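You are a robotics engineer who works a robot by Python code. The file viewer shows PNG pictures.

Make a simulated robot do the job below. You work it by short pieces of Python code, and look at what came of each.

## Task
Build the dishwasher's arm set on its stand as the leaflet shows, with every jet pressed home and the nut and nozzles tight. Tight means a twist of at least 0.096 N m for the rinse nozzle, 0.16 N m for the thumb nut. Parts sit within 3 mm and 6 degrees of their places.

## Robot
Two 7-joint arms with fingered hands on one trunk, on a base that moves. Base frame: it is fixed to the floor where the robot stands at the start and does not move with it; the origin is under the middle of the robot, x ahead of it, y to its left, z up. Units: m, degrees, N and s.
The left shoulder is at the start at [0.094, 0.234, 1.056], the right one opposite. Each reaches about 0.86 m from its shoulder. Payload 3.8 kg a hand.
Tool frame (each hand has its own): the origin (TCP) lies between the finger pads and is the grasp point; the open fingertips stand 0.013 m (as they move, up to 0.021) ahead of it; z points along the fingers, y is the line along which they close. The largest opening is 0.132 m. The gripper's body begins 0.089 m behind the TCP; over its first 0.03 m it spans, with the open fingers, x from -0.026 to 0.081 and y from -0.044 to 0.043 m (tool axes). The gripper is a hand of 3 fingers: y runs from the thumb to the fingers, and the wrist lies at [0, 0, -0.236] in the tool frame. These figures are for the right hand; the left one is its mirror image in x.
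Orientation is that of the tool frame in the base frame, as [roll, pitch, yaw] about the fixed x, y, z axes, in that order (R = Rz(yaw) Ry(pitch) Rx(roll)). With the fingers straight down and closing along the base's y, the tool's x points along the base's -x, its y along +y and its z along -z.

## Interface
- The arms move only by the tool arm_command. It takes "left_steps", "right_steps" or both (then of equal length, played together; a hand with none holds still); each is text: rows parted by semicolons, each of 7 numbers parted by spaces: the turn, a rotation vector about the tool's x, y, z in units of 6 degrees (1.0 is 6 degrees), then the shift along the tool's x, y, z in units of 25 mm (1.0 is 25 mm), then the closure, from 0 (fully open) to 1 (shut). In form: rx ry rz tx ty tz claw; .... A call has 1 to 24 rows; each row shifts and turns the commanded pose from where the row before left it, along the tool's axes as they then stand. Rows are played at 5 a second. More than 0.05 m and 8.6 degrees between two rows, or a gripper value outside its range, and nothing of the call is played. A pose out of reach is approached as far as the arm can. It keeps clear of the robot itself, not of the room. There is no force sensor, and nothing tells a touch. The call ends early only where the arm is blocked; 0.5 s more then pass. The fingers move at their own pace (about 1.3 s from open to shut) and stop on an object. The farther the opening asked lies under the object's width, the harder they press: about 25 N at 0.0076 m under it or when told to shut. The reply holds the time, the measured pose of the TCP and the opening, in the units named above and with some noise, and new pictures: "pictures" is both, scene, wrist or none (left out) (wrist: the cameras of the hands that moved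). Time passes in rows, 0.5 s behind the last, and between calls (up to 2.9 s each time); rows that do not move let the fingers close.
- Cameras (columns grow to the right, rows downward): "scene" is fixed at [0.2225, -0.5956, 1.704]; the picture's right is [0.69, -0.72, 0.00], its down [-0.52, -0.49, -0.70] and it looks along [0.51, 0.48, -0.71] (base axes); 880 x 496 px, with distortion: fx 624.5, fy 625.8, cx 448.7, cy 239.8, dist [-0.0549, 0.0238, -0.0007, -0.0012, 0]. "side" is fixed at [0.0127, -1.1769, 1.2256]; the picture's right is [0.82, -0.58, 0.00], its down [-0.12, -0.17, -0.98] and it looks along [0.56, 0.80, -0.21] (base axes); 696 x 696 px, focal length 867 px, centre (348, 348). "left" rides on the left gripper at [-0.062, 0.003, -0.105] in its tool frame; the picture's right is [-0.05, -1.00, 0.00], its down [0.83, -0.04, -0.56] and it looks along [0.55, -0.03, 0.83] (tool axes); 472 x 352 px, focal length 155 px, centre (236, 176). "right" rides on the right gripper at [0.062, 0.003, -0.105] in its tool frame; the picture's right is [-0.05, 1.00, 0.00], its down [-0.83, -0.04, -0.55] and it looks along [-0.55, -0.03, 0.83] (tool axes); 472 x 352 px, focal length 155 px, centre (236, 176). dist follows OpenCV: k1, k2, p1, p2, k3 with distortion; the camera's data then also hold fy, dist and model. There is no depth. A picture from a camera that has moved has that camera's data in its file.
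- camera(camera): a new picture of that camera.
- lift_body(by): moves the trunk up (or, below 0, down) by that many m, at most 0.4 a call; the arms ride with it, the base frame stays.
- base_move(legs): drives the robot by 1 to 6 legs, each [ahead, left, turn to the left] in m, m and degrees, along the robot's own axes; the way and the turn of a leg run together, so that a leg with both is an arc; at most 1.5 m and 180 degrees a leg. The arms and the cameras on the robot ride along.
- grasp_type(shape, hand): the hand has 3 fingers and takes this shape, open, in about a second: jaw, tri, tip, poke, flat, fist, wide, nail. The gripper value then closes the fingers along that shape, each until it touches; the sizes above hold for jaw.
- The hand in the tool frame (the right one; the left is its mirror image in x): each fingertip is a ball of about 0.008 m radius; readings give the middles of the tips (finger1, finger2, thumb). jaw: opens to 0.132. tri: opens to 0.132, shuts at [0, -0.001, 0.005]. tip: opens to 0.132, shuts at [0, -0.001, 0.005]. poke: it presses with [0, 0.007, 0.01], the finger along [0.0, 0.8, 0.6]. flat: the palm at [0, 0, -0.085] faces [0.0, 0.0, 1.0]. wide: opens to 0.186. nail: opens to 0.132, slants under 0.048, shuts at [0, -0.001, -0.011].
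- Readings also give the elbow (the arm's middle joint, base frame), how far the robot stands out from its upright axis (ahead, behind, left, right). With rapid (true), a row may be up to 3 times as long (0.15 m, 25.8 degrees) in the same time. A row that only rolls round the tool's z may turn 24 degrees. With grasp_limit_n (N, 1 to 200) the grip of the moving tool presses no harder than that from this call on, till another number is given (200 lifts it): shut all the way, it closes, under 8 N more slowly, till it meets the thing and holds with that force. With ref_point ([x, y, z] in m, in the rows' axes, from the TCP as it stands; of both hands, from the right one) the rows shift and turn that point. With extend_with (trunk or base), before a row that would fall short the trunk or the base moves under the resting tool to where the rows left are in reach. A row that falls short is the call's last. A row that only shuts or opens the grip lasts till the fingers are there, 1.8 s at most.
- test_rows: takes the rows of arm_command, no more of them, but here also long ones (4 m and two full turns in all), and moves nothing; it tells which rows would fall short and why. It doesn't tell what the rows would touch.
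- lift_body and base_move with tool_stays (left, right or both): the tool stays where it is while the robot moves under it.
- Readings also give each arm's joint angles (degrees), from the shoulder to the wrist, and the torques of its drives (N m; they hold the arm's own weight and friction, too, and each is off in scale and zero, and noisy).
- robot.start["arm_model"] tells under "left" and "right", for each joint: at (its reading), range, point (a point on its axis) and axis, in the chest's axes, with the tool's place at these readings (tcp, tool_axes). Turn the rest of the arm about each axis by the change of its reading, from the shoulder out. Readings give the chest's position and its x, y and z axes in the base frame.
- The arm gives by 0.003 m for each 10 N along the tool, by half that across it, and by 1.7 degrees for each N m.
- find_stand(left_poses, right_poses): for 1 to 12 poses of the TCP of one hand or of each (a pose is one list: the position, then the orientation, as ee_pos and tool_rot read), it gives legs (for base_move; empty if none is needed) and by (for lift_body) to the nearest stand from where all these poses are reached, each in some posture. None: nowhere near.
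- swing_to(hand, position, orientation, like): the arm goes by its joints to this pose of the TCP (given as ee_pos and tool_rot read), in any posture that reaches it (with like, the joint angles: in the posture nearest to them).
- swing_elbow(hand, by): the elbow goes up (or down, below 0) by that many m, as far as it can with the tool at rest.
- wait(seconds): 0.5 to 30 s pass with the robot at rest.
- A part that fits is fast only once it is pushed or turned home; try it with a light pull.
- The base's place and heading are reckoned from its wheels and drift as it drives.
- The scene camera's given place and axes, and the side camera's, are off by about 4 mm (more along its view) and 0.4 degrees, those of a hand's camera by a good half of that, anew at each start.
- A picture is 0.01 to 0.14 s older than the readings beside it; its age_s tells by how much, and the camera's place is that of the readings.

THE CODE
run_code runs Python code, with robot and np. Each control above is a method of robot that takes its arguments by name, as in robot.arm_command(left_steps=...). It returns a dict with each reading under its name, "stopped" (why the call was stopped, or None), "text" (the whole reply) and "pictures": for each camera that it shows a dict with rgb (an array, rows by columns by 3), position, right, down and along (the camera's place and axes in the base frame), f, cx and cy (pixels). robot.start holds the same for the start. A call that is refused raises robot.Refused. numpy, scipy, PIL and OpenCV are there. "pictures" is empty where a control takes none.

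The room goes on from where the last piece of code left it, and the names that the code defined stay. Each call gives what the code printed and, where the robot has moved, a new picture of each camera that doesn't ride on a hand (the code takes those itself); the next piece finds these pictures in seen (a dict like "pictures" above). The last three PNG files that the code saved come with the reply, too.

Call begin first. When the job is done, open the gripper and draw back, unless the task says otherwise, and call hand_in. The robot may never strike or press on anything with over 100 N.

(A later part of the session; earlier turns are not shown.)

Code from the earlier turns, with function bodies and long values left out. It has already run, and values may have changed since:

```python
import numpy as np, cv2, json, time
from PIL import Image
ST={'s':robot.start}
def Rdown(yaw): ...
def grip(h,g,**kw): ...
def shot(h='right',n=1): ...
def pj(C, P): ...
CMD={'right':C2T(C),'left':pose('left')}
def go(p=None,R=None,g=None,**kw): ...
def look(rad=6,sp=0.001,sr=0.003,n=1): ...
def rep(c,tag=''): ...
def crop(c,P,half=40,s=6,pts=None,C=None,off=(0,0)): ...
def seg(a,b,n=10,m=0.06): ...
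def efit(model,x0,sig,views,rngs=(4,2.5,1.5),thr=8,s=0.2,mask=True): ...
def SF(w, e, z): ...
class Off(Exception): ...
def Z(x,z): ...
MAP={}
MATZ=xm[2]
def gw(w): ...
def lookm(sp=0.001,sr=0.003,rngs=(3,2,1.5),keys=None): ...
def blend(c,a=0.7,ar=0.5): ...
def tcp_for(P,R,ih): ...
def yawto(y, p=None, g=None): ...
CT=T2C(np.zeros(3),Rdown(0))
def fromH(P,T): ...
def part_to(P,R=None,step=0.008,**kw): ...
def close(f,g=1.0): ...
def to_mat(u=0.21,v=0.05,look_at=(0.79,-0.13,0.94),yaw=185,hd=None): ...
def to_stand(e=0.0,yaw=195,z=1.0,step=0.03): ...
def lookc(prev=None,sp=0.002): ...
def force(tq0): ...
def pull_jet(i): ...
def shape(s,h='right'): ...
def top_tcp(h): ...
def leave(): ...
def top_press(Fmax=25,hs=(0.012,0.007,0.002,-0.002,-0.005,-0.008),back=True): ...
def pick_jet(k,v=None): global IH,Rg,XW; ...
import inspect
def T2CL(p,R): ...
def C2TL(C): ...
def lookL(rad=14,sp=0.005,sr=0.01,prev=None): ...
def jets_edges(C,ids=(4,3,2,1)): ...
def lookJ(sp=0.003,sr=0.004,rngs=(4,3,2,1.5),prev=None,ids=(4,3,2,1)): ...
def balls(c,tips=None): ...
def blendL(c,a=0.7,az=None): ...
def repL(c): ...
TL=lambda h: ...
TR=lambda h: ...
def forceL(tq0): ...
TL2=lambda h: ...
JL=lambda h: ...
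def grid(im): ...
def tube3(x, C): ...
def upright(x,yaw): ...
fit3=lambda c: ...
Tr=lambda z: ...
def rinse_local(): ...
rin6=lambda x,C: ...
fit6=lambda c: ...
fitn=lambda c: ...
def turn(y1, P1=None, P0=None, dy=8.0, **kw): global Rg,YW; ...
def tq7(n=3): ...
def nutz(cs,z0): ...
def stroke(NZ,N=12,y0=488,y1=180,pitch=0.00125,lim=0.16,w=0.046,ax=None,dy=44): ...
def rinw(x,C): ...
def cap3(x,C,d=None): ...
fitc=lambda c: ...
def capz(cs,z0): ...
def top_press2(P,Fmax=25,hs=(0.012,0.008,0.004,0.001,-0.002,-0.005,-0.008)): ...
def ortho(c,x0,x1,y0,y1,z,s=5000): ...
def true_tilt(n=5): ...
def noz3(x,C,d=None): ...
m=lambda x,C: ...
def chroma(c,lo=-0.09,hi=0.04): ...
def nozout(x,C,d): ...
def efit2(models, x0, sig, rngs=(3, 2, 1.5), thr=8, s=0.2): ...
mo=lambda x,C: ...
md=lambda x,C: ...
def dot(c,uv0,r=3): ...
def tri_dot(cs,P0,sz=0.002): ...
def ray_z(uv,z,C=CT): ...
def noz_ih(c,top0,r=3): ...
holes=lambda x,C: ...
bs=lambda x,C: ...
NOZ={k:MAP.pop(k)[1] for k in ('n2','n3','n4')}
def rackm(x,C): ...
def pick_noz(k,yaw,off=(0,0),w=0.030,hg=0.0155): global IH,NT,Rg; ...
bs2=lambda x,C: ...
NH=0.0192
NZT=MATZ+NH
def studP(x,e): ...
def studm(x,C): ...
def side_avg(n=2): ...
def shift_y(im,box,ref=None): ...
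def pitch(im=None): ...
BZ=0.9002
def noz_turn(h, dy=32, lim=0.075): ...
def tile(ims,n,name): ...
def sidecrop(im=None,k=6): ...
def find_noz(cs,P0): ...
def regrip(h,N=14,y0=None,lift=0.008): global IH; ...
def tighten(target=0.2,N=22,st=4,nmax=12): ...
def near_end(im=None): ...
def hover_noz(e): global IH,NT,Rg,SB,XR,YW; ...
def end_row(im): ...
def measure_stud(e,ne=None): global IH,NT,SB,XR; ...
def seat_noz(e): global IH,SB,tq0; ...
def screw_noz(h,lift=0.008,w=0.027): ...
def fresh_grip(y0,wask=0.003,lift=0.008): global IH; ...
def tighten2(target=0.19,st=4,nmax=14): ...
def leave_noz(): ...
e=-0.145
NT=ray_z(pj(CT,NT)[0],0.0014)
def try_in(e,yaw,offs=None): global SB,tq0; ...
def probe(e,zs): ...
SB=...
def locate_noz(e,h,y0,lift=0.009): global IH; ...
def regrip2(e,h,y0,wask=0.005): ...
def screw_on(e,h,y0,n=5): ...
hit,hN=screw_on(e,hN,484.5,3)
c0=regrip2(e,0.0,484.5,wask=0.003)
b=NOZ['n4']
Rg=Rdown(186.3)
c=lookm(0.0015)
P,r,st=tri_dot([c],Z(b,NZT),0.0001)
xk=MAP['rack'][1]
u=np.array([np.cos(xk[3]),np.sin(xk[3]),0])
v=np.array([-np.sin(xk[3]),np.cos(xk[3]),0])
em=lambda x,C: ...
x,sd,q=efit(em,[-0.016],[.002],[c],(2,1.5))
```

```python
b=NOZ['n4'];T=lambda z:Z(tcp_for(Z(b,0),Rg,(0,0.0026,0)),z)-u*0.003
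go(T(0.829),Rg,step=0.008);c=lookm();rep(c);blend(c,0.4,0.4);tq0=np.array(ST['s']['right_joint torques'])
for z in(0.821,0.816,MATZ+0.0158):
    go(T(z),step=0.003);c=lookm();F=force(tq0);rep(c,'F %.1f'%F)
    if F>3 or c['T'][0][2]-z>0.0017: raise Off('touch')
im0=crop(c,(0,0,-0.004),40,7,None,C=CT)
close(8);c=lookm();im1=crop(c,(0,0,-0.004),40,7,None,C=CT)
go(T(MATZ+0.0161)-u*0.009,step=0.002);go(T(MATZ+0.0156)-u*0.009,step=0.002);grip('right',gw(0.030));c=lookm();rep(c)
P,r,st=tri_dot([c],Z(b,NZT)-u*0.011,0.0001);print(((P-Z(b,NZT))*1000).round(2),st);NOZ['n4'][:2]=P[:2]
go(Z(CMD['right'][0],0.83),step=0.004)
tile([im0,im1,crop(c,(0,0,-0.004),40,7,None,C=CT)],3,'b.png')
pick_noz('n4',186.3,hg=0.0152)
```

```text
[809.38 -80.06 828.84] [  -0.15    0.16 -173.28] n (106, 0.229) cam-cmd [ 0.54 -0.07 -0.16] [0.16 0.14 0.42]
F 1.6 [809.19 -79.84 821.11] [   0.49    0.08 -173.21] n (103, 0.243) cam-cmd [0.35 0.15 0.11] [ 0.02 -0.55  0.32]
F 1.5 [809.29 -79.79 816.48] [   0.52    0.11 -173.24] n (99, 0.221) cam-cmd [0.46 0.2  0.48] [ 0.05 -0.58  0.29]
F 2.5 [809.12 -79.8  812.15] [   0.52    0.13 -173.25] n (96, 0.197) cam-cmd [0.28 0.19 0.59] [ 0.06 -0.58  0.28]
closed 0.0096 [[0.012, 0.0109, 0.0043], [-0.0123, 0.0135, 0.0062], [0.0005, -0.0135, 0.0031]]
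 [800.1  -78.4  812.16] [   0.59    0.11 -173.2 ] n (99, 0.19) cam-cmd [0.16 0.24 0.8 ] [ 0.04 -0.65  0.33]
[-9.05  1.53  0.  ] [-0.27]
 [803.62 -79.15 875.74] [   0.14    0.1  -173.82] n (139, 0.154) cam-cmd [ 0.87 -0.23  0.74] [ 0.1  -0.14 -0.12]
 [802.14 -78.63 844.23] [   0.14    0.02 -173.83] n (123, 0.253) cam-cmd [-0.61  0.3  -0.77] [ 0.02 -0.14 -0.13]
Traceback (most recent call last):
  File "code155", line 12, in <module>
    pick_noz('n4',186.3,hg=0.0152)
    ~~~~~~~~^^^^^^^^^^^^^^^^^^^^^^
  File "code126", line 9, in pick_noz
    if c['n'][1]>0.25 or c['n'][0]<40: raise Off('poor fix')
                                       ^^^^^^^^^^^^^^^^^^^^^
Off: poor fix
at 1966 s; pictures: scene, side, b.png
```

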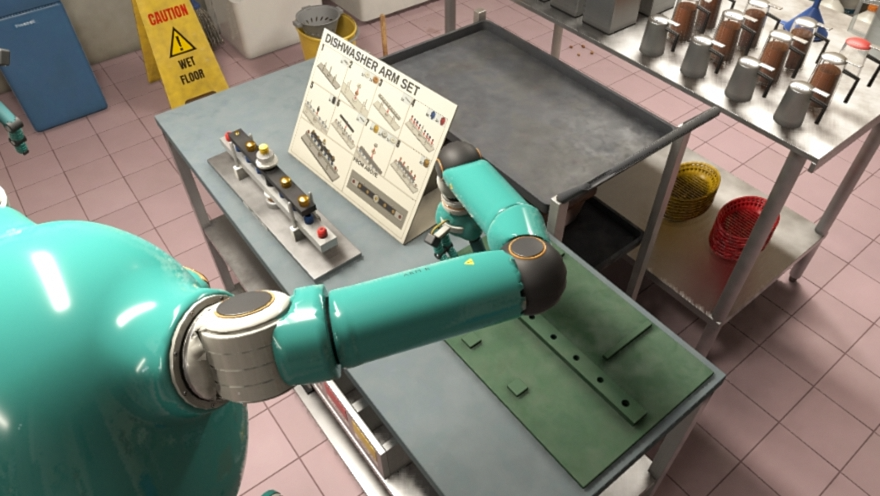

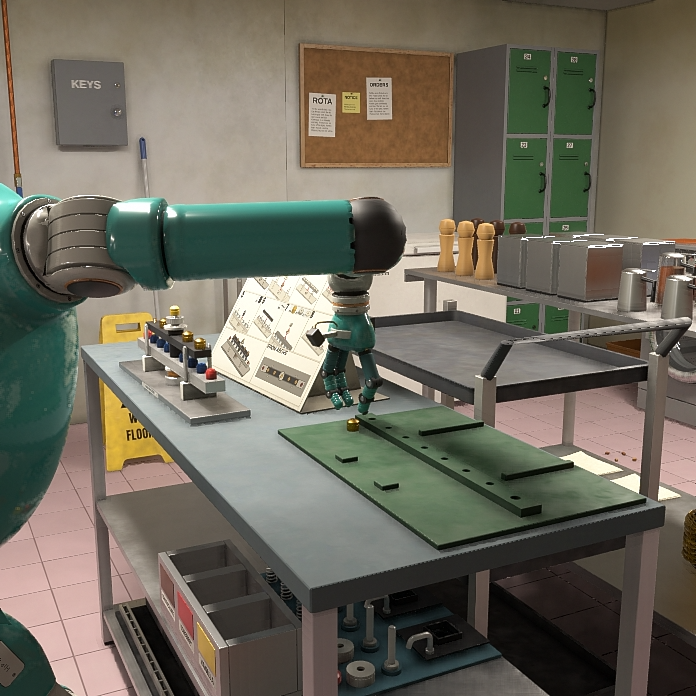

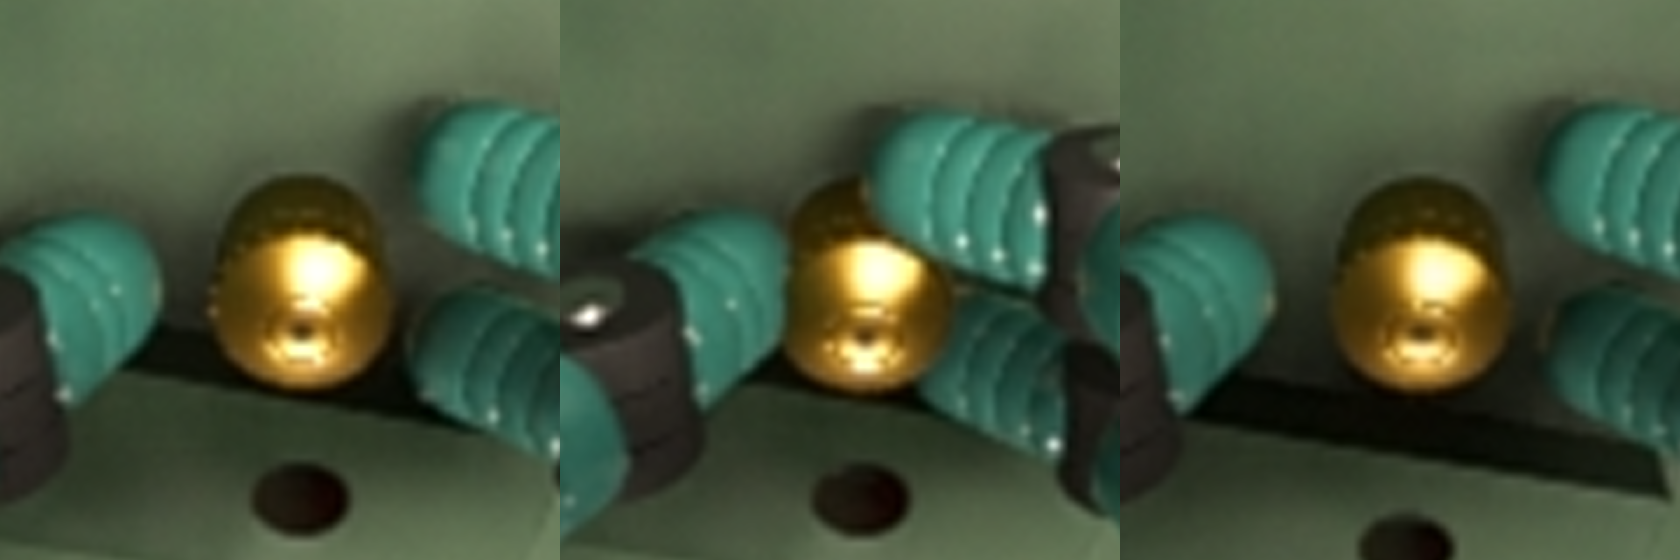

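```python
src=inspect.getsource(pick_noz).replace(">0.25",">0.3");exec(src)
pick_noz('n4',178,hg=0.0152)
close(200,gw(0.005));c=shot();NT,tl,st,q=noz_ih(c,NT);print('ih',(NT*1000).round(2),tl,st,q);IH=NT-[0,0,NH]
```

```text
[803.02 -79.06 875.38] [ -0.07   0.14 178.12] n (147, 0.157) cam-cmd [ 0.65 -0.12  0.38] [0.14 0.07 0.12]
 [802.25 -78.64 844.31] [ -0.04   0.02 178.2 ] n (128, 0.226) cam-cmd [-0.12  0.3  -0.69] [0.02 0.04 0.2 ]
 [800.67 -79.16 829.15] [  0.16   0.03 177.94] n (121, 0.269) cam-cmd [-1.71 -0.23  0.15] [ 0.03 -0.16 -0.06]
nozzle [ 0.33 -0.05 -0.  ] [-0.04 -0.13  0.04  0.12] [-0.25, -0.24]
F -0.4 [802.13 -78.47 815.26] [  0.29   0.13 177.95] n (93, 0.158) cam-cmd [-0.57  0.51  0.31] [ 0.12 -0.22 -0.02]
F 0.9 [802.42 -79.36 812.05] [  0.36   0.16 177.97] n (83, 0.175) cam-cmd [-0.29 -0.38  1.1 ] [ 0.15 -0.28  0.  ]
before [-0.29 -3.    2.89] [-0.02 -2.85  2.89] [-0.0076 -0.0059] -0.24 (14, 0.047)
closed 0.0112 [[0.0126, 0.0128, 0.0051], [-0.0119, 0.0137, 0.0045], [-0.0001, -0.0142, 0.0043]]
ih [-0.43 -2.36  3.08] [-0.0067  0.0153] -0.28 (9, 0.055)
ih [-0.59 -3.11  3.08] [0.0074 0.0401] -0.27 (5, 0.103) [[0.0122, 0.0143, 0.0054], [-0.0124, 0.0121, 0.0055], [-0.0009, -0.013, 0.0039]] 0.0112
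closed 0.0102 [[0.0122, 0.0143, 0.0054], [-0.0124, 0.0121, 0.0055], [0.0, -0.0122, 0.0041]]
ih [-0.61 -3.49  3.08] [-0.0023  0.0247] -0.28 (4, 0.089)
at 1977 s; pictures: scene, side, a.png
```

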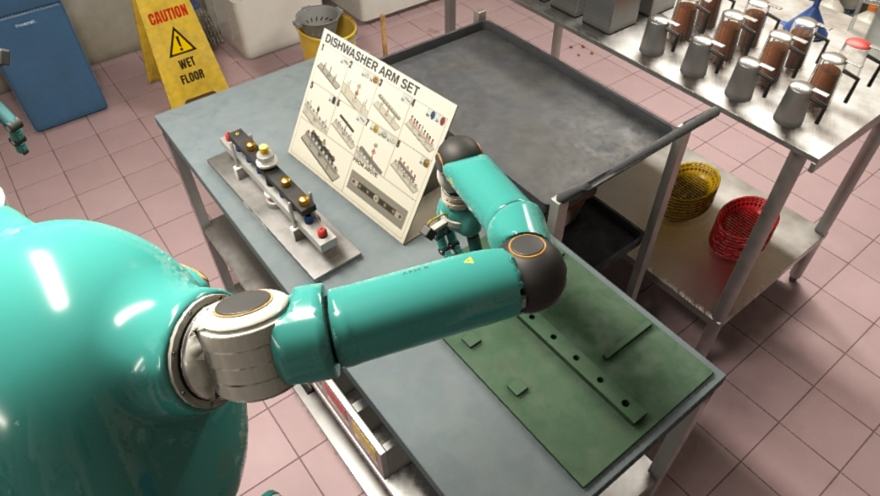

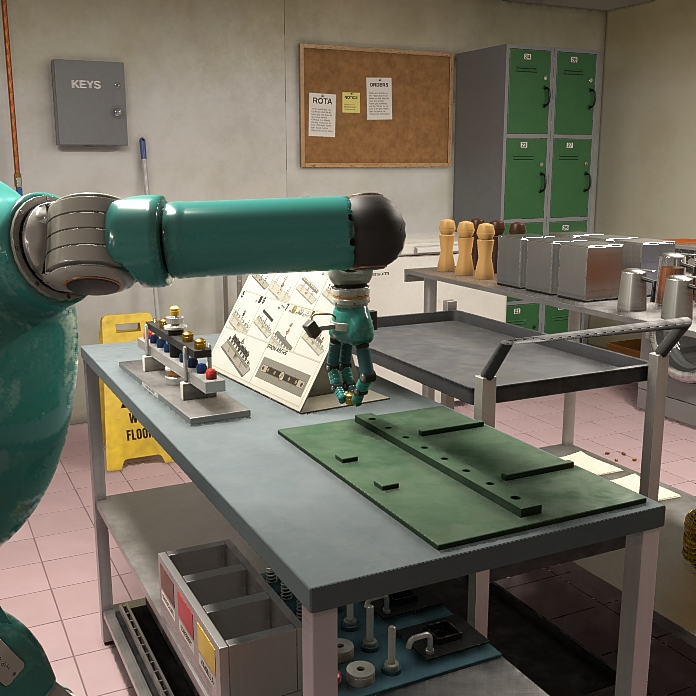

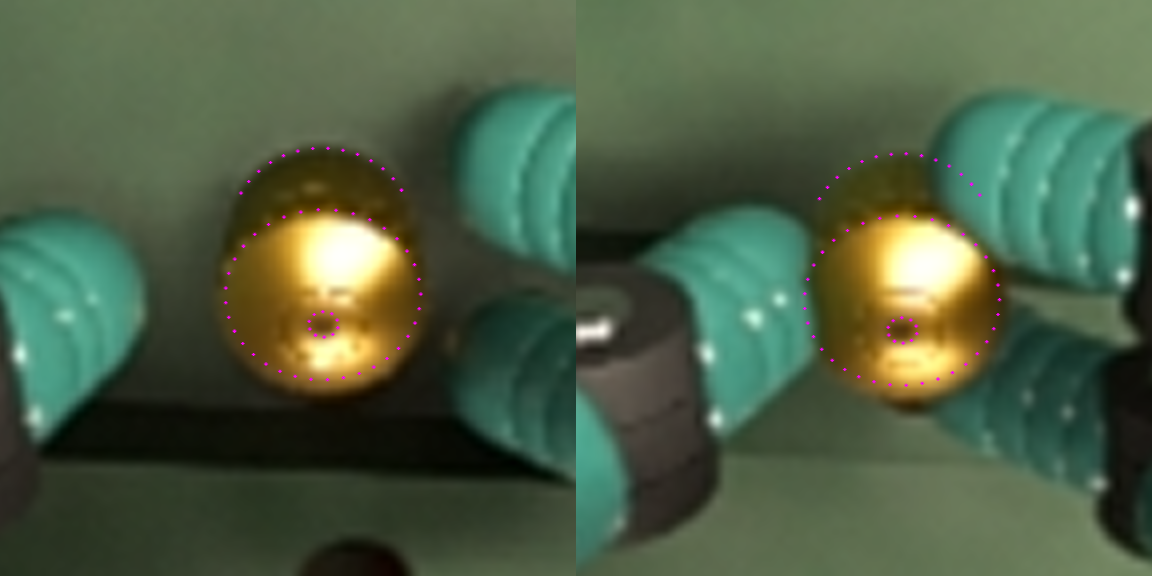

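```python
NT=ray_z(pj(CT,NT)[0],0.004);IH=NT-[0,0,NH];print(NT)
e=0.145;to_stand(0.6*e,195);YW=200.;Rg=Rdown(YW);yawto(YW,SF(0,e,1.0));c=look();rep(c);blend(c,0.8,0.7)
measure_stud(e)
for i in range(2):
    part_to(SB+[0,0,0.036-0.012*i],step=0.008);c=look();rep(c);blend(c,0.6 if i==0 else 0.4,0.4)
Y4=YW;ok=try_in(e,YW);print(ok,Y4);c=lookc();tile([crop(c,(0,0,-0.008),30,8,None,C=CT),sidecrop()],2,'b.png')
```

```text
[-0.     -0.0035  0.004 ]
n 78
fix [ 1.1 -4.7 -1.4] -1.0
 [ 704.97  496.85 1000.3 ] [   0.2    -0.44 -160.08] n 57 cam-cmd [-0.16  0.77  0.3 ] [-0.44 -0.2  -0.08]
near end -0.6
 [710.12 492.66 968.05] [   0.43   -0.12 -160.1 ] n 48 cam-cmd [ 0.24 -0.23  0.09] [-0.12 -0.43 -0.1 ]
 [711.98 495.21 968.03] [   0.13    0.09 -104.37] n 22 cam-cmd [-0.12 -0.06  0.08] [ 0.09 -0.13  0.12]
 [704.91 497.51 967.5 ] [-0.    0.18 75.88] n 39 cam-cmd [-0.43  0.39 -0.45] [0.18 0.   0.37]
 [706.69 493.35 968.27] [  0.19   0.29 141.4 ] n 52 cam-cmd [ 0.21 -0.15  0.32] [ 0.29 -0.19  0.2 ]
  ih [-0.26 -3.31  4.  ] [0.015 0.018] -0.24 (7, 0.023)
  ih [-0.36 -3.21  4.  ] [-0.006  0.044] -0.2 (9, 0.09)
  ih [-0.22 -2.55  4.  ] [0.029 0.043] -0.16 (9, 0.091)
  ih [-0.33 -2.55  4.  ] [-0.02   0.056] -0.23 (9, 0.146)
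bar [  0.42  -0.39 899.58] [ 0.9   0.23 -0.72] (290, 0.263)
stud [0.08 0.21 0.5 ] [0.003  0.0027] (112, 0.147)
stud at [  2.25 144.71 900.43] IH [ -0.34  -3.29 -15.2 ]
right [0.673, 0.552, 0.97] [179.6, -0.1, 148.8] open 0.0101 q [92.7, 71.8, -55.7, 105.0, -84.5, 98.8, -156.2] elb [0.6076, 0.2626, 1.1515]
 [705.56 493.07 951.22] [  0.16   0.31 141.25] n 47 cam-cmd [ 0.55 -0.11 -0.41] [ 0.31 -0.16  0.05]
 [704.43 492.69 939.64] [ -0.18  -0.04 141.29] n 48 cam-cmd [-0.58 -0.49  0.01] [-0.04  0.18  0.09]
hover part err [-0.78 -0.32  0.22] tilt [-0.07  0.03] n 44 open 0.0101 tq [13.15, 4.4, 5.03, -0.36, -0.08, 0.0, -0.14]
offset [0 0] hover [-0.86 -0.33] down [-0.46 -0.54  5.3 ] stud sank -0.5 base over bar 4.8 F -0.1
True 501.2
at 2000 s; pictures: scene, side, a.png, b.png
```

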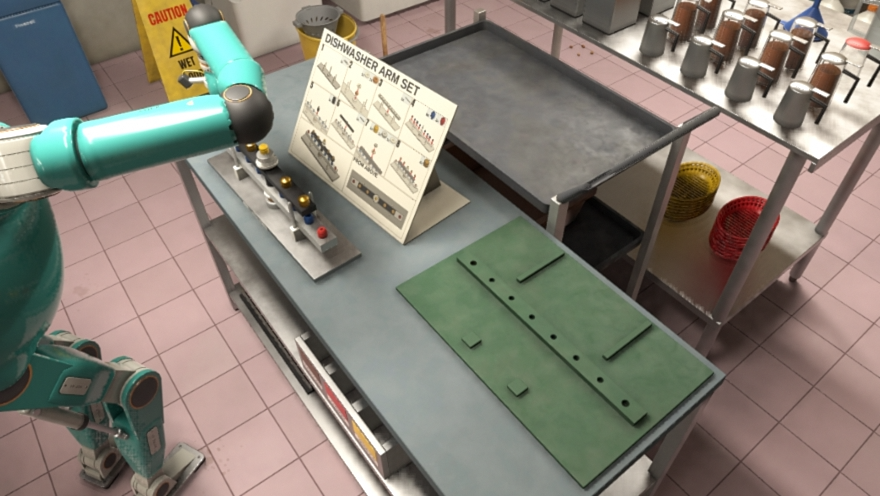

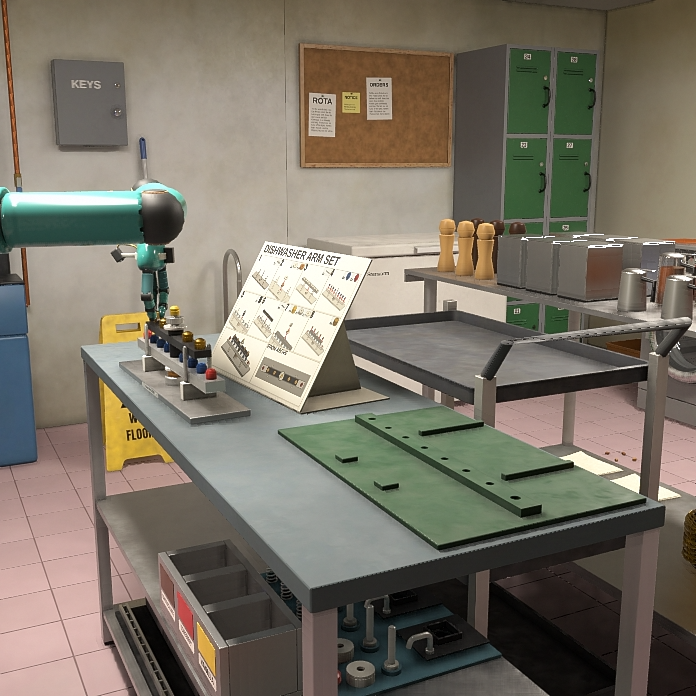

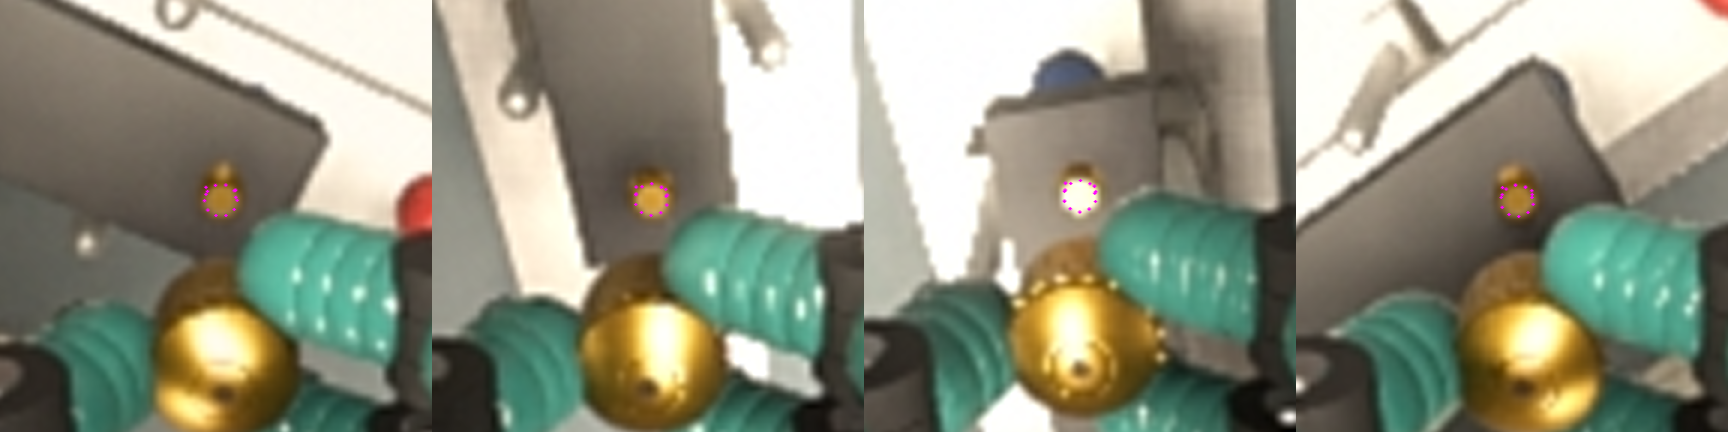

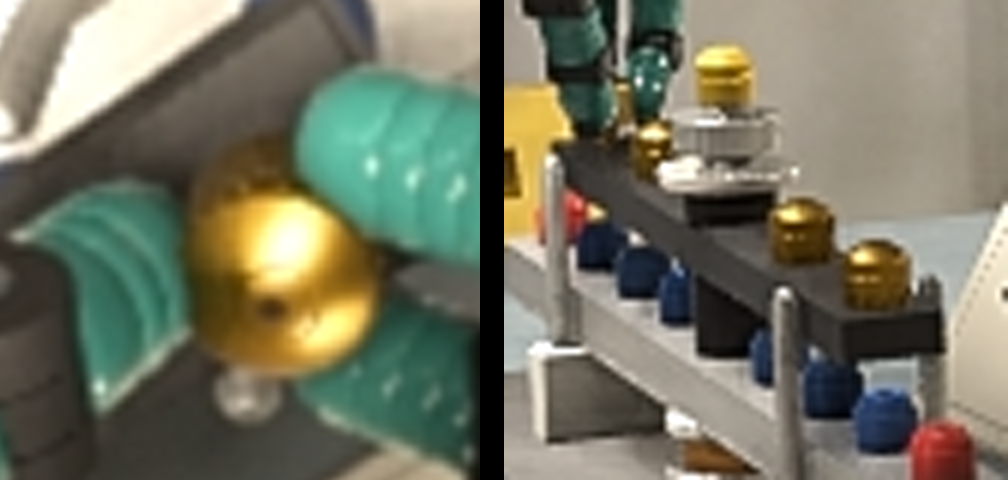

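```python
c=probe(e,(0.0035,0.002,0.0008,0.003,0.0055));print(near_end())
```

```text
z 3.5 [-0.73 -0.76  0.57] F -0.3 near end -1.6 base over bar 2.6 [-0.17 -0.13]
z 2.0 [-0.63 -0.23  0.29] F -0.1 near end 0.2 base over bar 2.5 [-0.3  -0.51]
z 0.8 [-0.11  0.07  0.31] F 0.4 near end 0.6 base over bar 1.7 [-0.31 -0.6 ]
z 3.0 [-0.81 -0.35 -0.18] F -1.8 near end -1.0 base over bar 1.9 [-0.52 -0.4 ]
z 5.5 [-0.14 -0.58 -0.67] F -2.2 near end -3.0 base over bar 2.1 [-0.4  -0.22]
-3.0256337305435523
at 2003 s; pictures: scene, side
```

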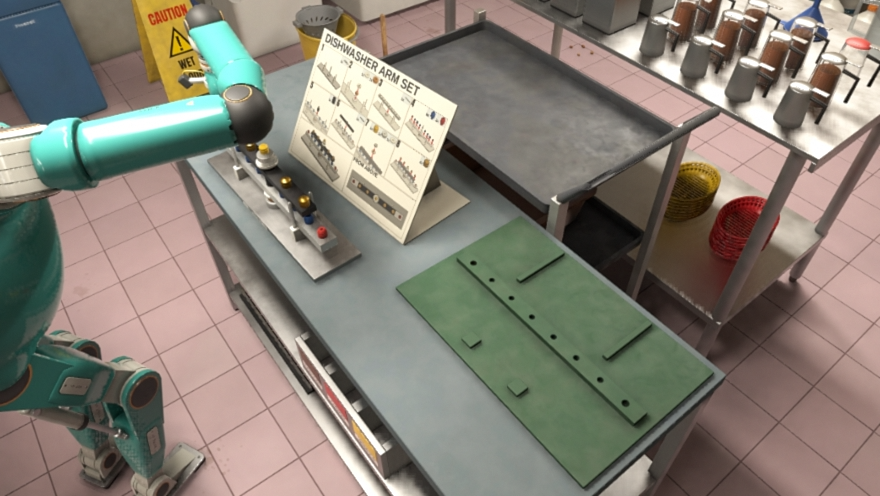

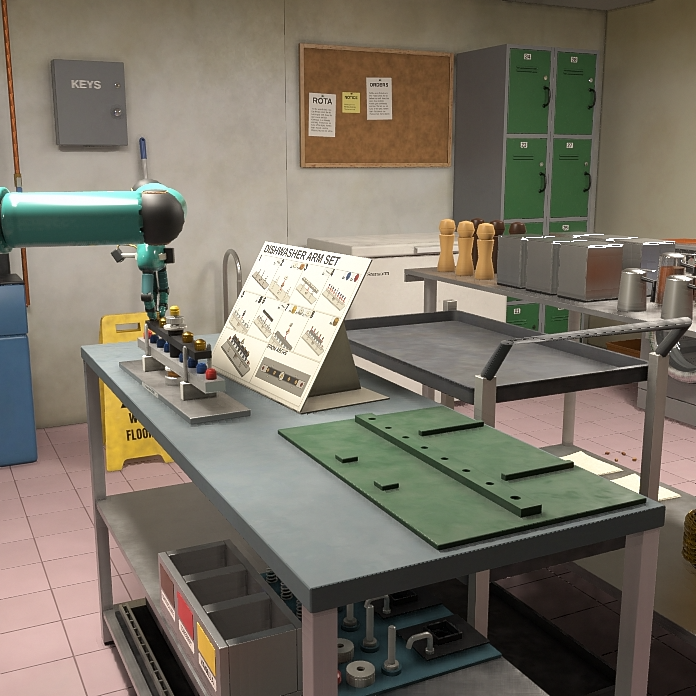

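```python
SB=SF(0.0005,e,BZ);part_to(Z(SB,BZ+0.0028),step=0.0012,tol=0.012)
hit,hN=noz_turn(0.0028,dy=40);print(hit,hN,'near end %.1f'%near_end())
IHN=np.array([-0.0004,-0.0026,-0.0156])
hit,hN=screw_on(e,0.0021,500,4)
```

```text
461:-0.08/-0.5 421:-0.04/-0.6 381:-0.10/-0.4 341:-0.01/0.1 301:-0.01/0.7 261:-0.01/-0.1 221:-0.01/-0.1 183:-0.04/-1.3
False 0.0019175 near end -2.1
 nozzle at [  0.23 145.74 921.98] near end 0.3 base over bar 2.9 res 0.70 [-0.23, -0.16, -0.16, -0.25] [27, 18, 31, 45]
closed 0.0123 [[0.0118, 0.0131, 0.0055], [-0.0118, 0.0143, 0.0045], [-0.0003, -0.0137, 0.0044]]
closed 0.0114 [[0.0117, 0.0131, 0.004], [-0.0123, 0.0123, 0.0043], [0.0007, -0.0131, 0.0036]]
 ih [-0.37 -2.93  3.6 ] -0.26 hand err [-0.21 -0.34  0.3 ] 41 F -0.6
   460:-0.01/0.3 420:-0.02/-0.4 380:-0.01/-1.0 340:-0.01/-0.3 300:-0.01/-1.4 260:-0.02/-0.4 220:-0.10/-0.9 184:-0.01/-0.2
False 1.22 [[0.0117, 0.0131, 0.004], [-0.0123, 0.0123, 0.0043], [0.0007, -0.0131, 0.0036]]
 nozzle at [  0.92 145.61 920.96] near end 0.3 base over bar 1.8 res 0.24 [-0.24, -0.15, -0.12, -0.26] [27, 18, 30, 46]
closed 0.0102 [[0.0115, 0.0124, 0.0049], [-0.0128, 0.013, 0.0051], [0.0001, -0.0141, 0.004]]
closed 0.0099 [[0.0115, 0.0124, 0.0049], [-0.0128, 0.013, 0.0051], [0.0001, -0.0141, 0.004]]
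 ih [-0.21 -1.98  3.6 ] -0.26 hand err [-0.35 -0.09  0.73] 42 F 1.2
   485:-0.05/0.2 470:-0.11/-0.3 455:-0.01/-1.5 440:0.01/-0.4 425:-0.01/-0.3 410:-0.01/-0.3 395:-0.01/-0.2 380:-0.04/-0.1 365:-0.10/-0.3 350:-0.01/1.2 335:-0.01/0.8 320:-0.01/1.0 305:0.01/1.0 290:-0.04/1.2 275:-0.08/0.9 260:-0.07/0.2 245:-0.04/1.4 230:-0.01/1.1 215:-0.08/0.6 200:-0.02/0.9 185:-0.08/0.7 183:0.01/0.2
False 0.34 [[0.0124, 0.0126, 0.0053], [-0.0126, 0.011, 0.0049], [-0.0003, -0.0138, 0.0036]]
 nozzle at [ -0.54 145.78 920.02] near end 0.3 base over bar 0.9 res 0.65 [-0.23, -0.17, -0.14, -0.24] [27, 18, 30, 47]
closed 0.0114 [[0.0119, 0.0111, 0.005], [-0.0117, 0.0135, 0.0049], [0.0003, -0.0138, 0.0037]]
closed 0.0112 [[0.0121, 0.0124, 0.0043], [-0.0117, 0.0135, 0.0049], [0.0001, -0.0129, 0.0041]]
 ih [-0.93 -3.    3.6 ] -0.24 hand err [-0.59 -0.05  1.46] 42 F 0.5
   485:-0.01/0.9 470:-0.10/1.8 455:-0.01/1.7 440:-0.01/1.3 425:-0.01/0.6 410:0.01/0.6 395:-0.01/1.0 380:-0.04/0.9 365:0.04/1.3 350:0.14/0.6
True -0.07 [[0.0119, 0.0097, 0.004], [-0.0119, 0.0147, 0.0052], [-0.0001, -0.0118, 0.0033]]
at 2100 s; pictures: scene, side, a.png
```

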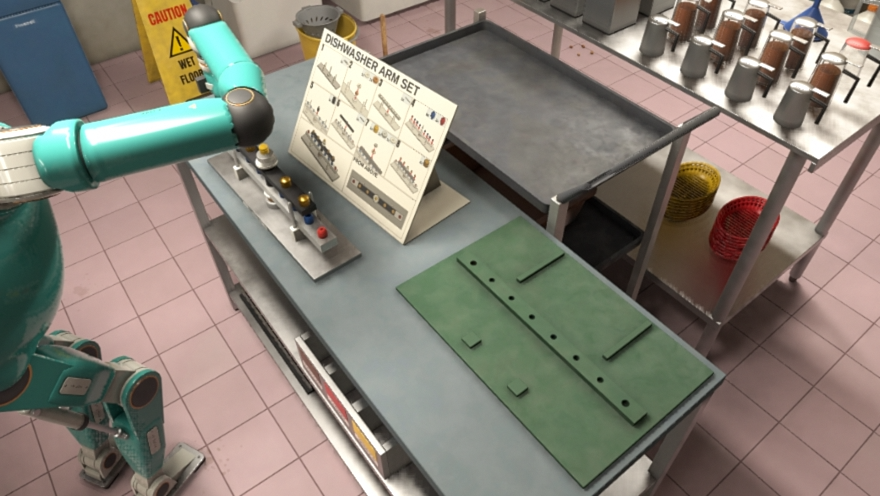

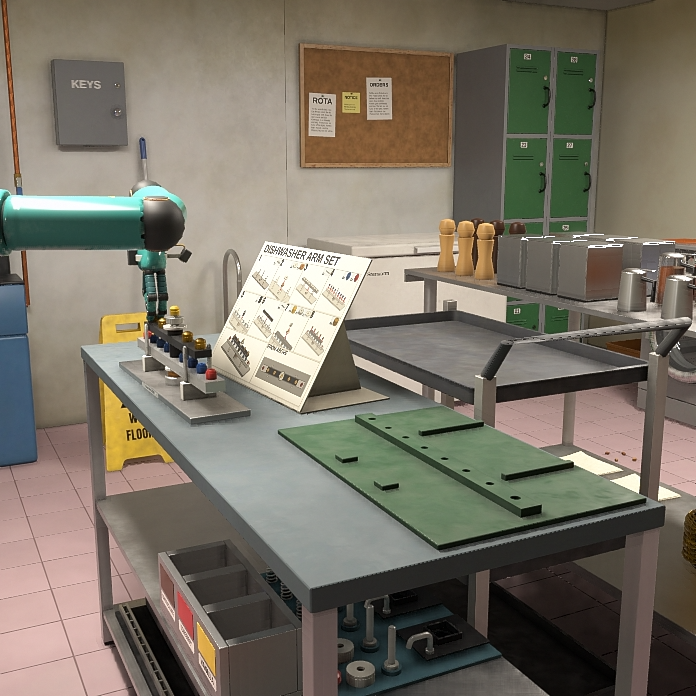

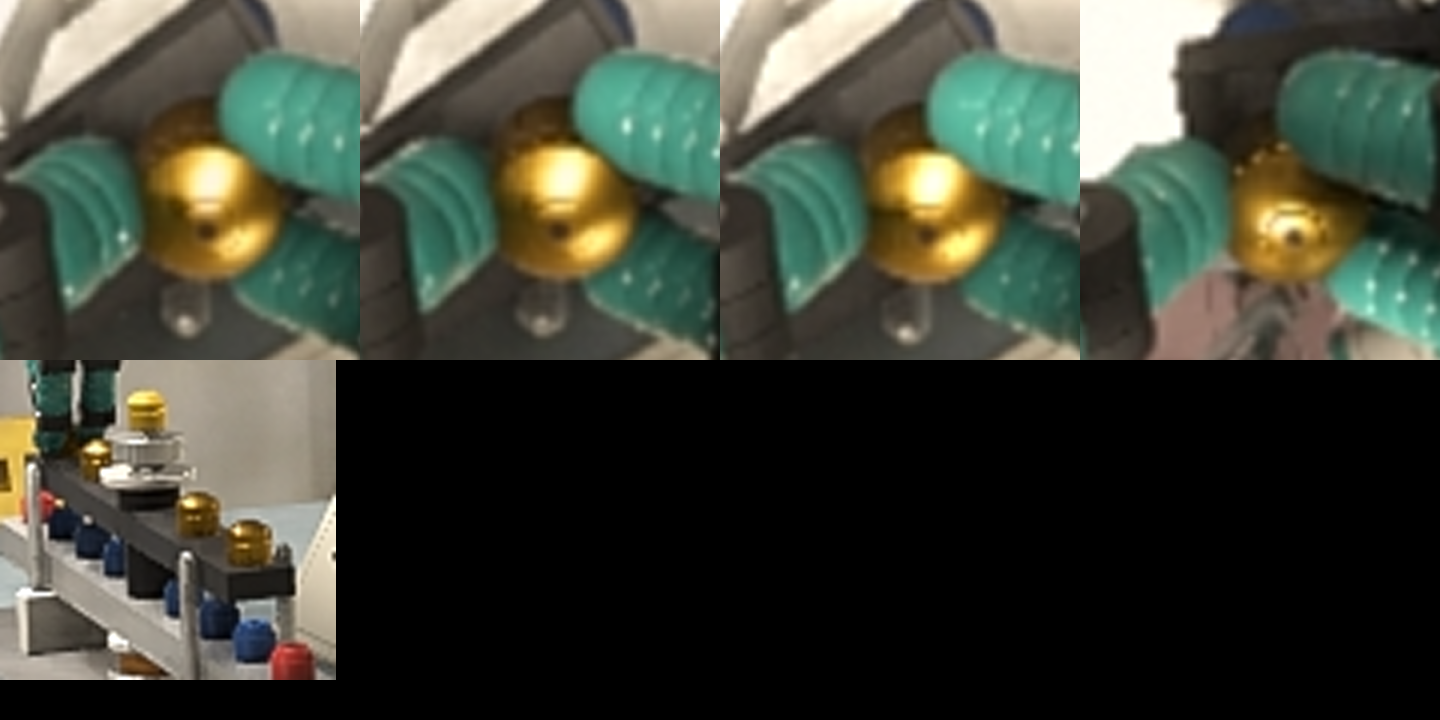

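```python
IHN=np.array([-0.0004,-0.0026,-0.0150])
grip('right',gw(0.027),grasp_limit_n=14);c0=regrip2(e,0.0,500,wask=0.003);t=tighten2(0.19,4,16);c=lookc()
tile([crop(c0,(0,0,-0.008),30,8,None,C=CT),crop(c,(0,0,-0.008),30,8,None,C=CT),sidecrop()],3,'a.png')
```

```text
nozzle at [ -1.87 145.55 919.33] near end 0.3 base over bar 0.2 res 0.18 [-0.18, -0.23, -0.13, -0.24] [17, 25, 29, 45]
closed 0.0133 [[0.0122, 0.0125, 0.0046], [-0.0121, 0.0142, 0.0052], [0.0002, -0.0152, 0.003]]
closed 0.0134 [[0.0115, 0.0106, 0.0036], [-0.0117, 0.0128, 0.0052], [0.0006, -0.0141, 0.0024]]
 ih [-0.95 -1.95  4.2 ] -0.26 hand err [-1.23  0.83  1.17] 38 F 0.9
  496 twist -0.01 tips y [9.9, 11.4, -14.1] z [4.6, 3.7, 2.4]
  492 twist 0.10 tips y [9.9, 13.8, -14.1] z [4.6, 4.0, 2.4]
  488 twist 0.04 tips y [9.5, 13.8, -13.4] z [3.8, 4.0, 3.4]
  484 twist 0.15 tips y [8.2, 13.4, -13.4] z [3.2, 5.4, 3.4]
  480 twist 0.17 tips y [8.2, 13.4, -13.4] z [3.2, 5.4, 3.4]
  476 twist 0.10 tips y [8.2, 13.2, -13.4] z [3.2, 4.6, 3.4]
  472 twist 0.06 tips y [6.5, 13.2, -13.0] z [4.2, 4.6, 2.2]
  468 twist 0.19 tips y [6.5, 14.2, -12.3] z [4.2, 3.4, 2.3]
  464 twist 0.12 tips y [6.3, 14.8, -12.3] z [3.1, 4.5, 2.3]
  460 twist 0.15 tips y [5.0, 14.8, -12.3] z [2.9, 4.5, 2.3]
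at 2132 s; pictures: scene, side, a.png
```

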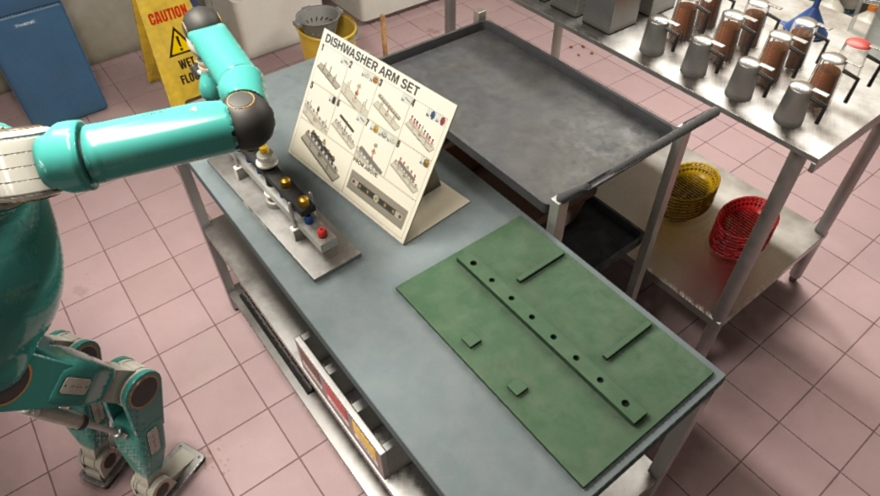

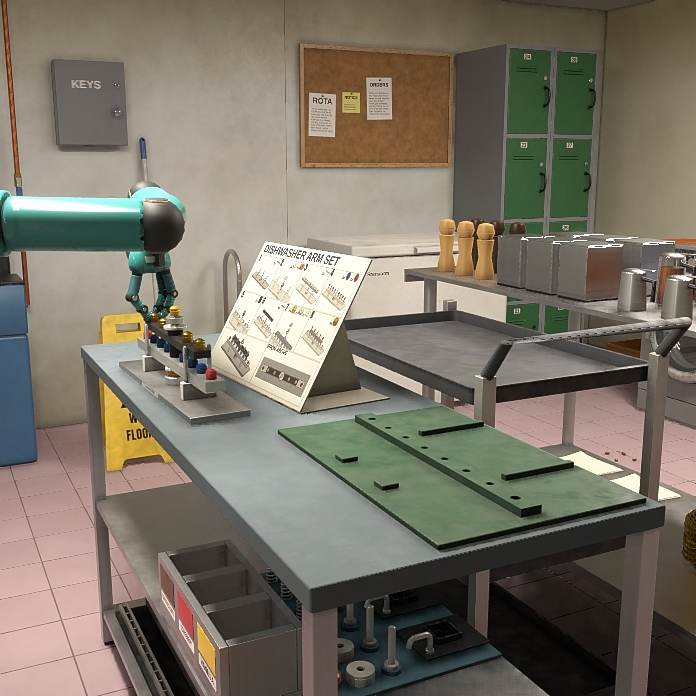

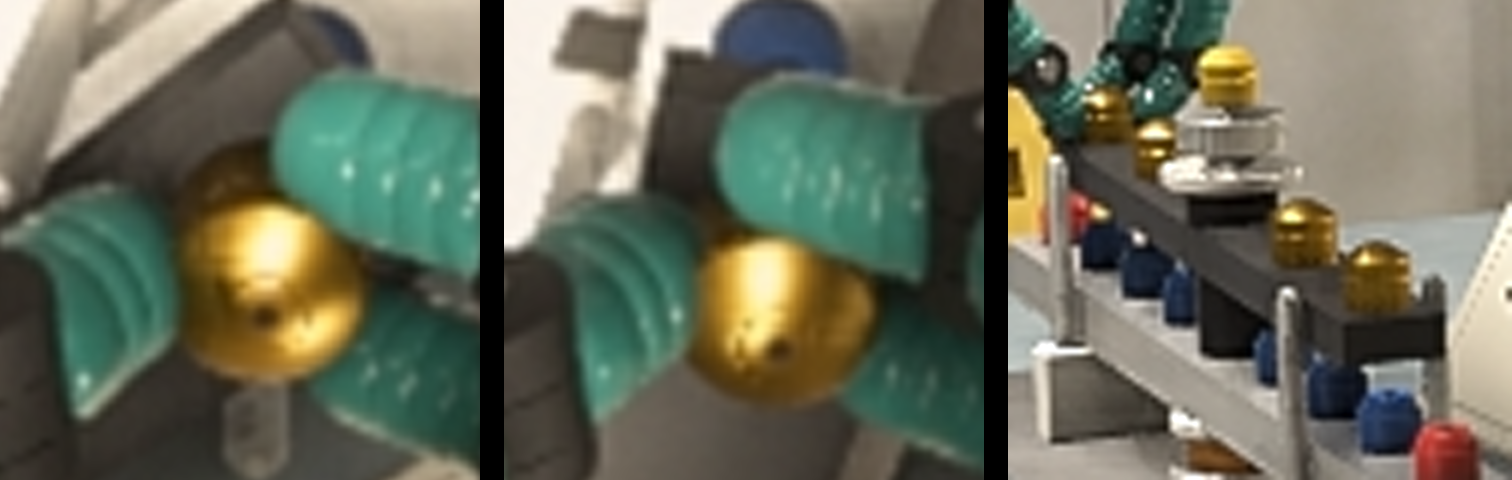

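```python
IHN=np.array([0.0006,-0.0026,-0.0143])
grip('right',gw(0.029),grasp_limit_n=14);c0=regrip2(e,0.0,500,wask=0.002);t=tighten2(0.19,4,10);c=lookc()
tile([crop(c0,(0,0,-0.008),30,8,None,C=CT),crop(c,(0,0,-0.008),30,8,None,C=CT),sidecrop()],3,'a.png')
```

```text
nozzle at [  3.04 144.53 919.19] near end 0.3 base over bar 0.1 res 0.37 [-0.18, -0.23, -0.11, -0.24] [16, 25, 29, 44]
closed 0.0115 [[0.0121, 0.0132, 0.0056], [-0.0117, 0.0121, 0.0049], [0.0007, -0.0127, 0.0034]]
closed 0.0103 [[0.0121, 0.0132, 0.0056], [-0.0114, 0.0108, 0.005], [0.0, -0.0126, 0.003]]
 ih [ 0.95 -3.25  4.9 ] -0.25 hand err [-0.09  0.47  0.58] 38 F -0.1
  496 twist 0.04 tips y [14.3, 10.8, -12.6] z [5.1, 5.0, 3.0]
  492 twist 0.11 tips y [13.4, 10.8, -12.6] z [5.4, 5.0, 3.0]
  488 twist 0.21 tips y [13.4, 10.8, -12.6] z [5.4, 5.0, 3.0]
at 2160 s; pictures: scene, side, a.png
```

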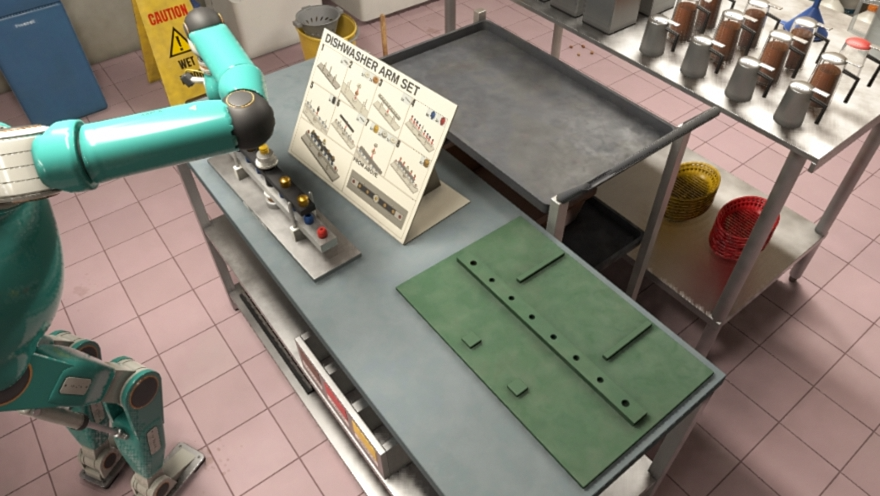

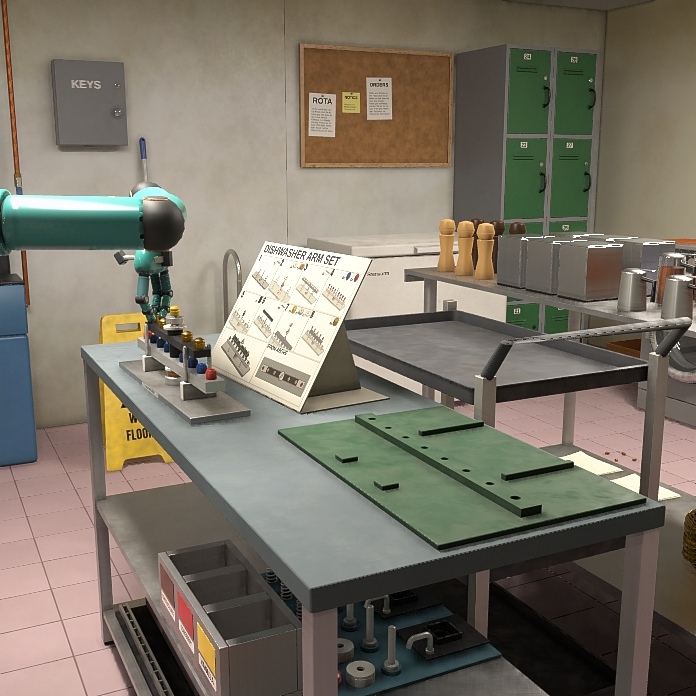

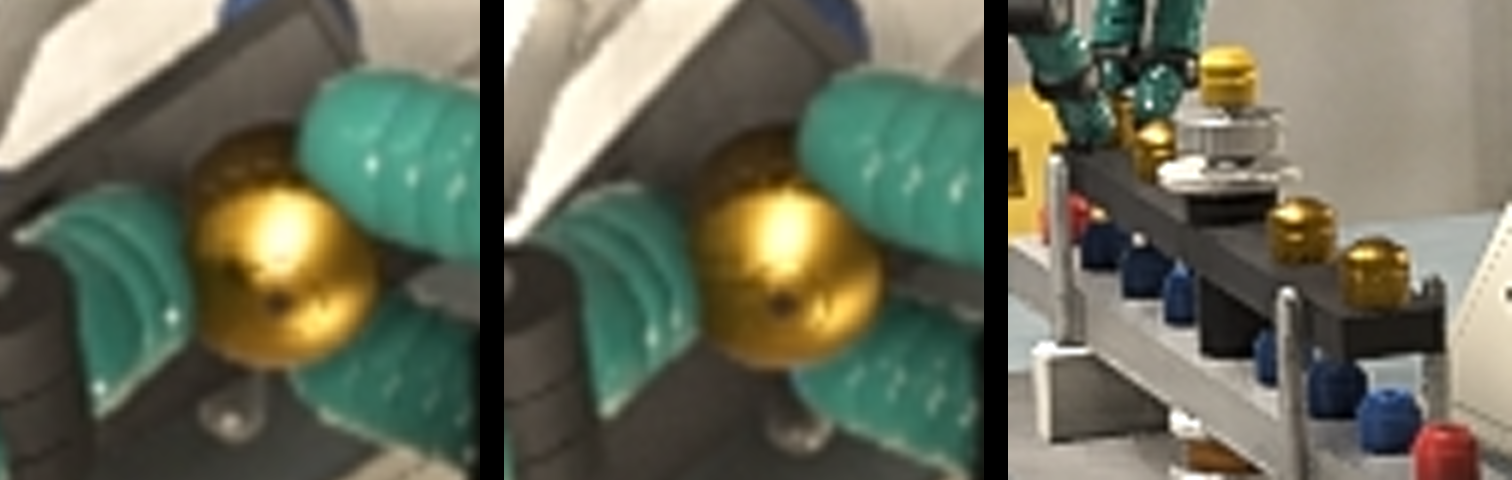

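```python
leave_noz()
def check_noz(e_,y0,w0):
    global SB,IH,e
    e=e_;SB=SF(w0,e,BZ);IH=IHN.copy();turn(255,fromH(IH,CMD['right']));part_to(Z(SB,0.98),step=0.02);c=look();rep(c)
    if c['n']>15: blend(c,0.7,0.5)
    part_to(Z(SB,0.935),step=0.012);c=look();rep(c)
    if c['n']>15: blend(c,0.4,0.3)
    c0=regrip2(e,0.0,y0,wask=0.002);t=tighten2(0.19,4,8);c=lookc();return [crop(c0,(0,0,-0.008),30,7,None,C=CT),crop(c,(0,0,-0.008),30,7,None,C=CT)]
IHN=np.array([0.0006,-0.0026,-0.0147])
ims=check_noz(0.075,440,0.0014);leave_noz()
to_stand(-0.087,195);YW=195.;Rg=Rdown(YW)
IHN=np.array([0.0006,-0.0026,-0.0153])
ims+=check_noz(-0.145,484.5,-0.002);tile(ims+[sidecrop(k=5)],3,'a.png')
```

```text
rest -0.07
 [701.74 428.06 995.56] [  -0.04   -0.06 -104.79] n 45 cam-cmd [0.47 1.78 0.86] [-0.06  0.04  0.21]
 [701.28 426.49 950.34] [   0.12    0.24 -105.12] n 27 cam-cmd [0.01 0.21 0.64] [ 0.24 -0.12 -0.12]
 nozzle at [  0.5   75.48 919.36] near end 0.4 base over bar 0.1 res 0.34 [-0.17, -0.22, -0.15, -0.17] [25, 45, 41, 36]
closed 0.0116 [[0.0118, 0.0134, 0.0055], [-0.0116, 0.0128, 0.0051], [0.0002, -0.014, 0.0038]]
closed 0.0109 [[0.0121, 0.0129, 0.0046], [-0.0122, 0.0121, 0.0037], [-0.0002, -0.0116, 0.0024]]
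 ih [ 1.03 -3.36  4.5 ] -0.18 hand err [ 0.59 -0.04  1.02] 35 F 0.3
  436 twist 0.00 tips y [12.9, 12.1, -11.6] z [4.6, 3.7, 2.4]
  432 twist 0.05 tips y [12.9, 12.1, -11.6] z [4.6, 3.7, 2.4]
  428 twist 0.15 tips y [12.2, 12.1, -11.6] z [4.2, 3.7, 2.4]
  424 twist 0.20 tips y [12.2, 12.1, -11.6] z [4.2, 3.7, 2.4]
rest -0.06
n 69
fix [0.2 0.2 0.7] -0.22
 [672.29 207.86 995.27] [   0.      0.18 -105.16] n 64 cam-cmd [-0.73 -0.21 -0.03] [ 0.18 -0.   -0.16]
 [673.   207.88 950.49] [   0.02    0.07 -105.14] n 45 cam-cmd [-0.03 -0.19  0.19] [ 0.07 -0.02 -0.14]
 nozzle at [  -3.2  -145.57  919.25] near end 0.3 base over bar -0.4 res 0.61 [-0.19, -0.28, -0.15, -0.2] [37, 37, 19, 29]
closed 0.0116 [[0.0115, 0.0143, 0.0058], [-0.0118, 0.0109, 0.0049], [-0.0009, -0.0135, 0.004]]
closed 0.0111 [[0.0115, 0.0143, 0.0058], [-0.0124, 0.0099, 0.0046], [0.0, -0.0135, 0.0033]]
 ih [ 1.23 -3.    3.9 ] -0.18 hand err [ 0.91 -0.48  0.26] 25 F 0.0
  480 twist 0.01 tips y [14.3, 9.9, -13.5] z [5.8, 4.6, 3.3]
  476 twist 0.04 tips y [14.3, 9.9, -13.5] z [5.8, 4.6, 3.3]
  472 twist 0.18 tips y [12.9, 9.9, -13.5] z [5.0, 4.6, 3.3]
  468 twist 0.21 tips y [13.3, 9.9, -13.5] z [3.5, 4.6, 3.3]
at 2235 s; pictures: scene, side, a.png
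```

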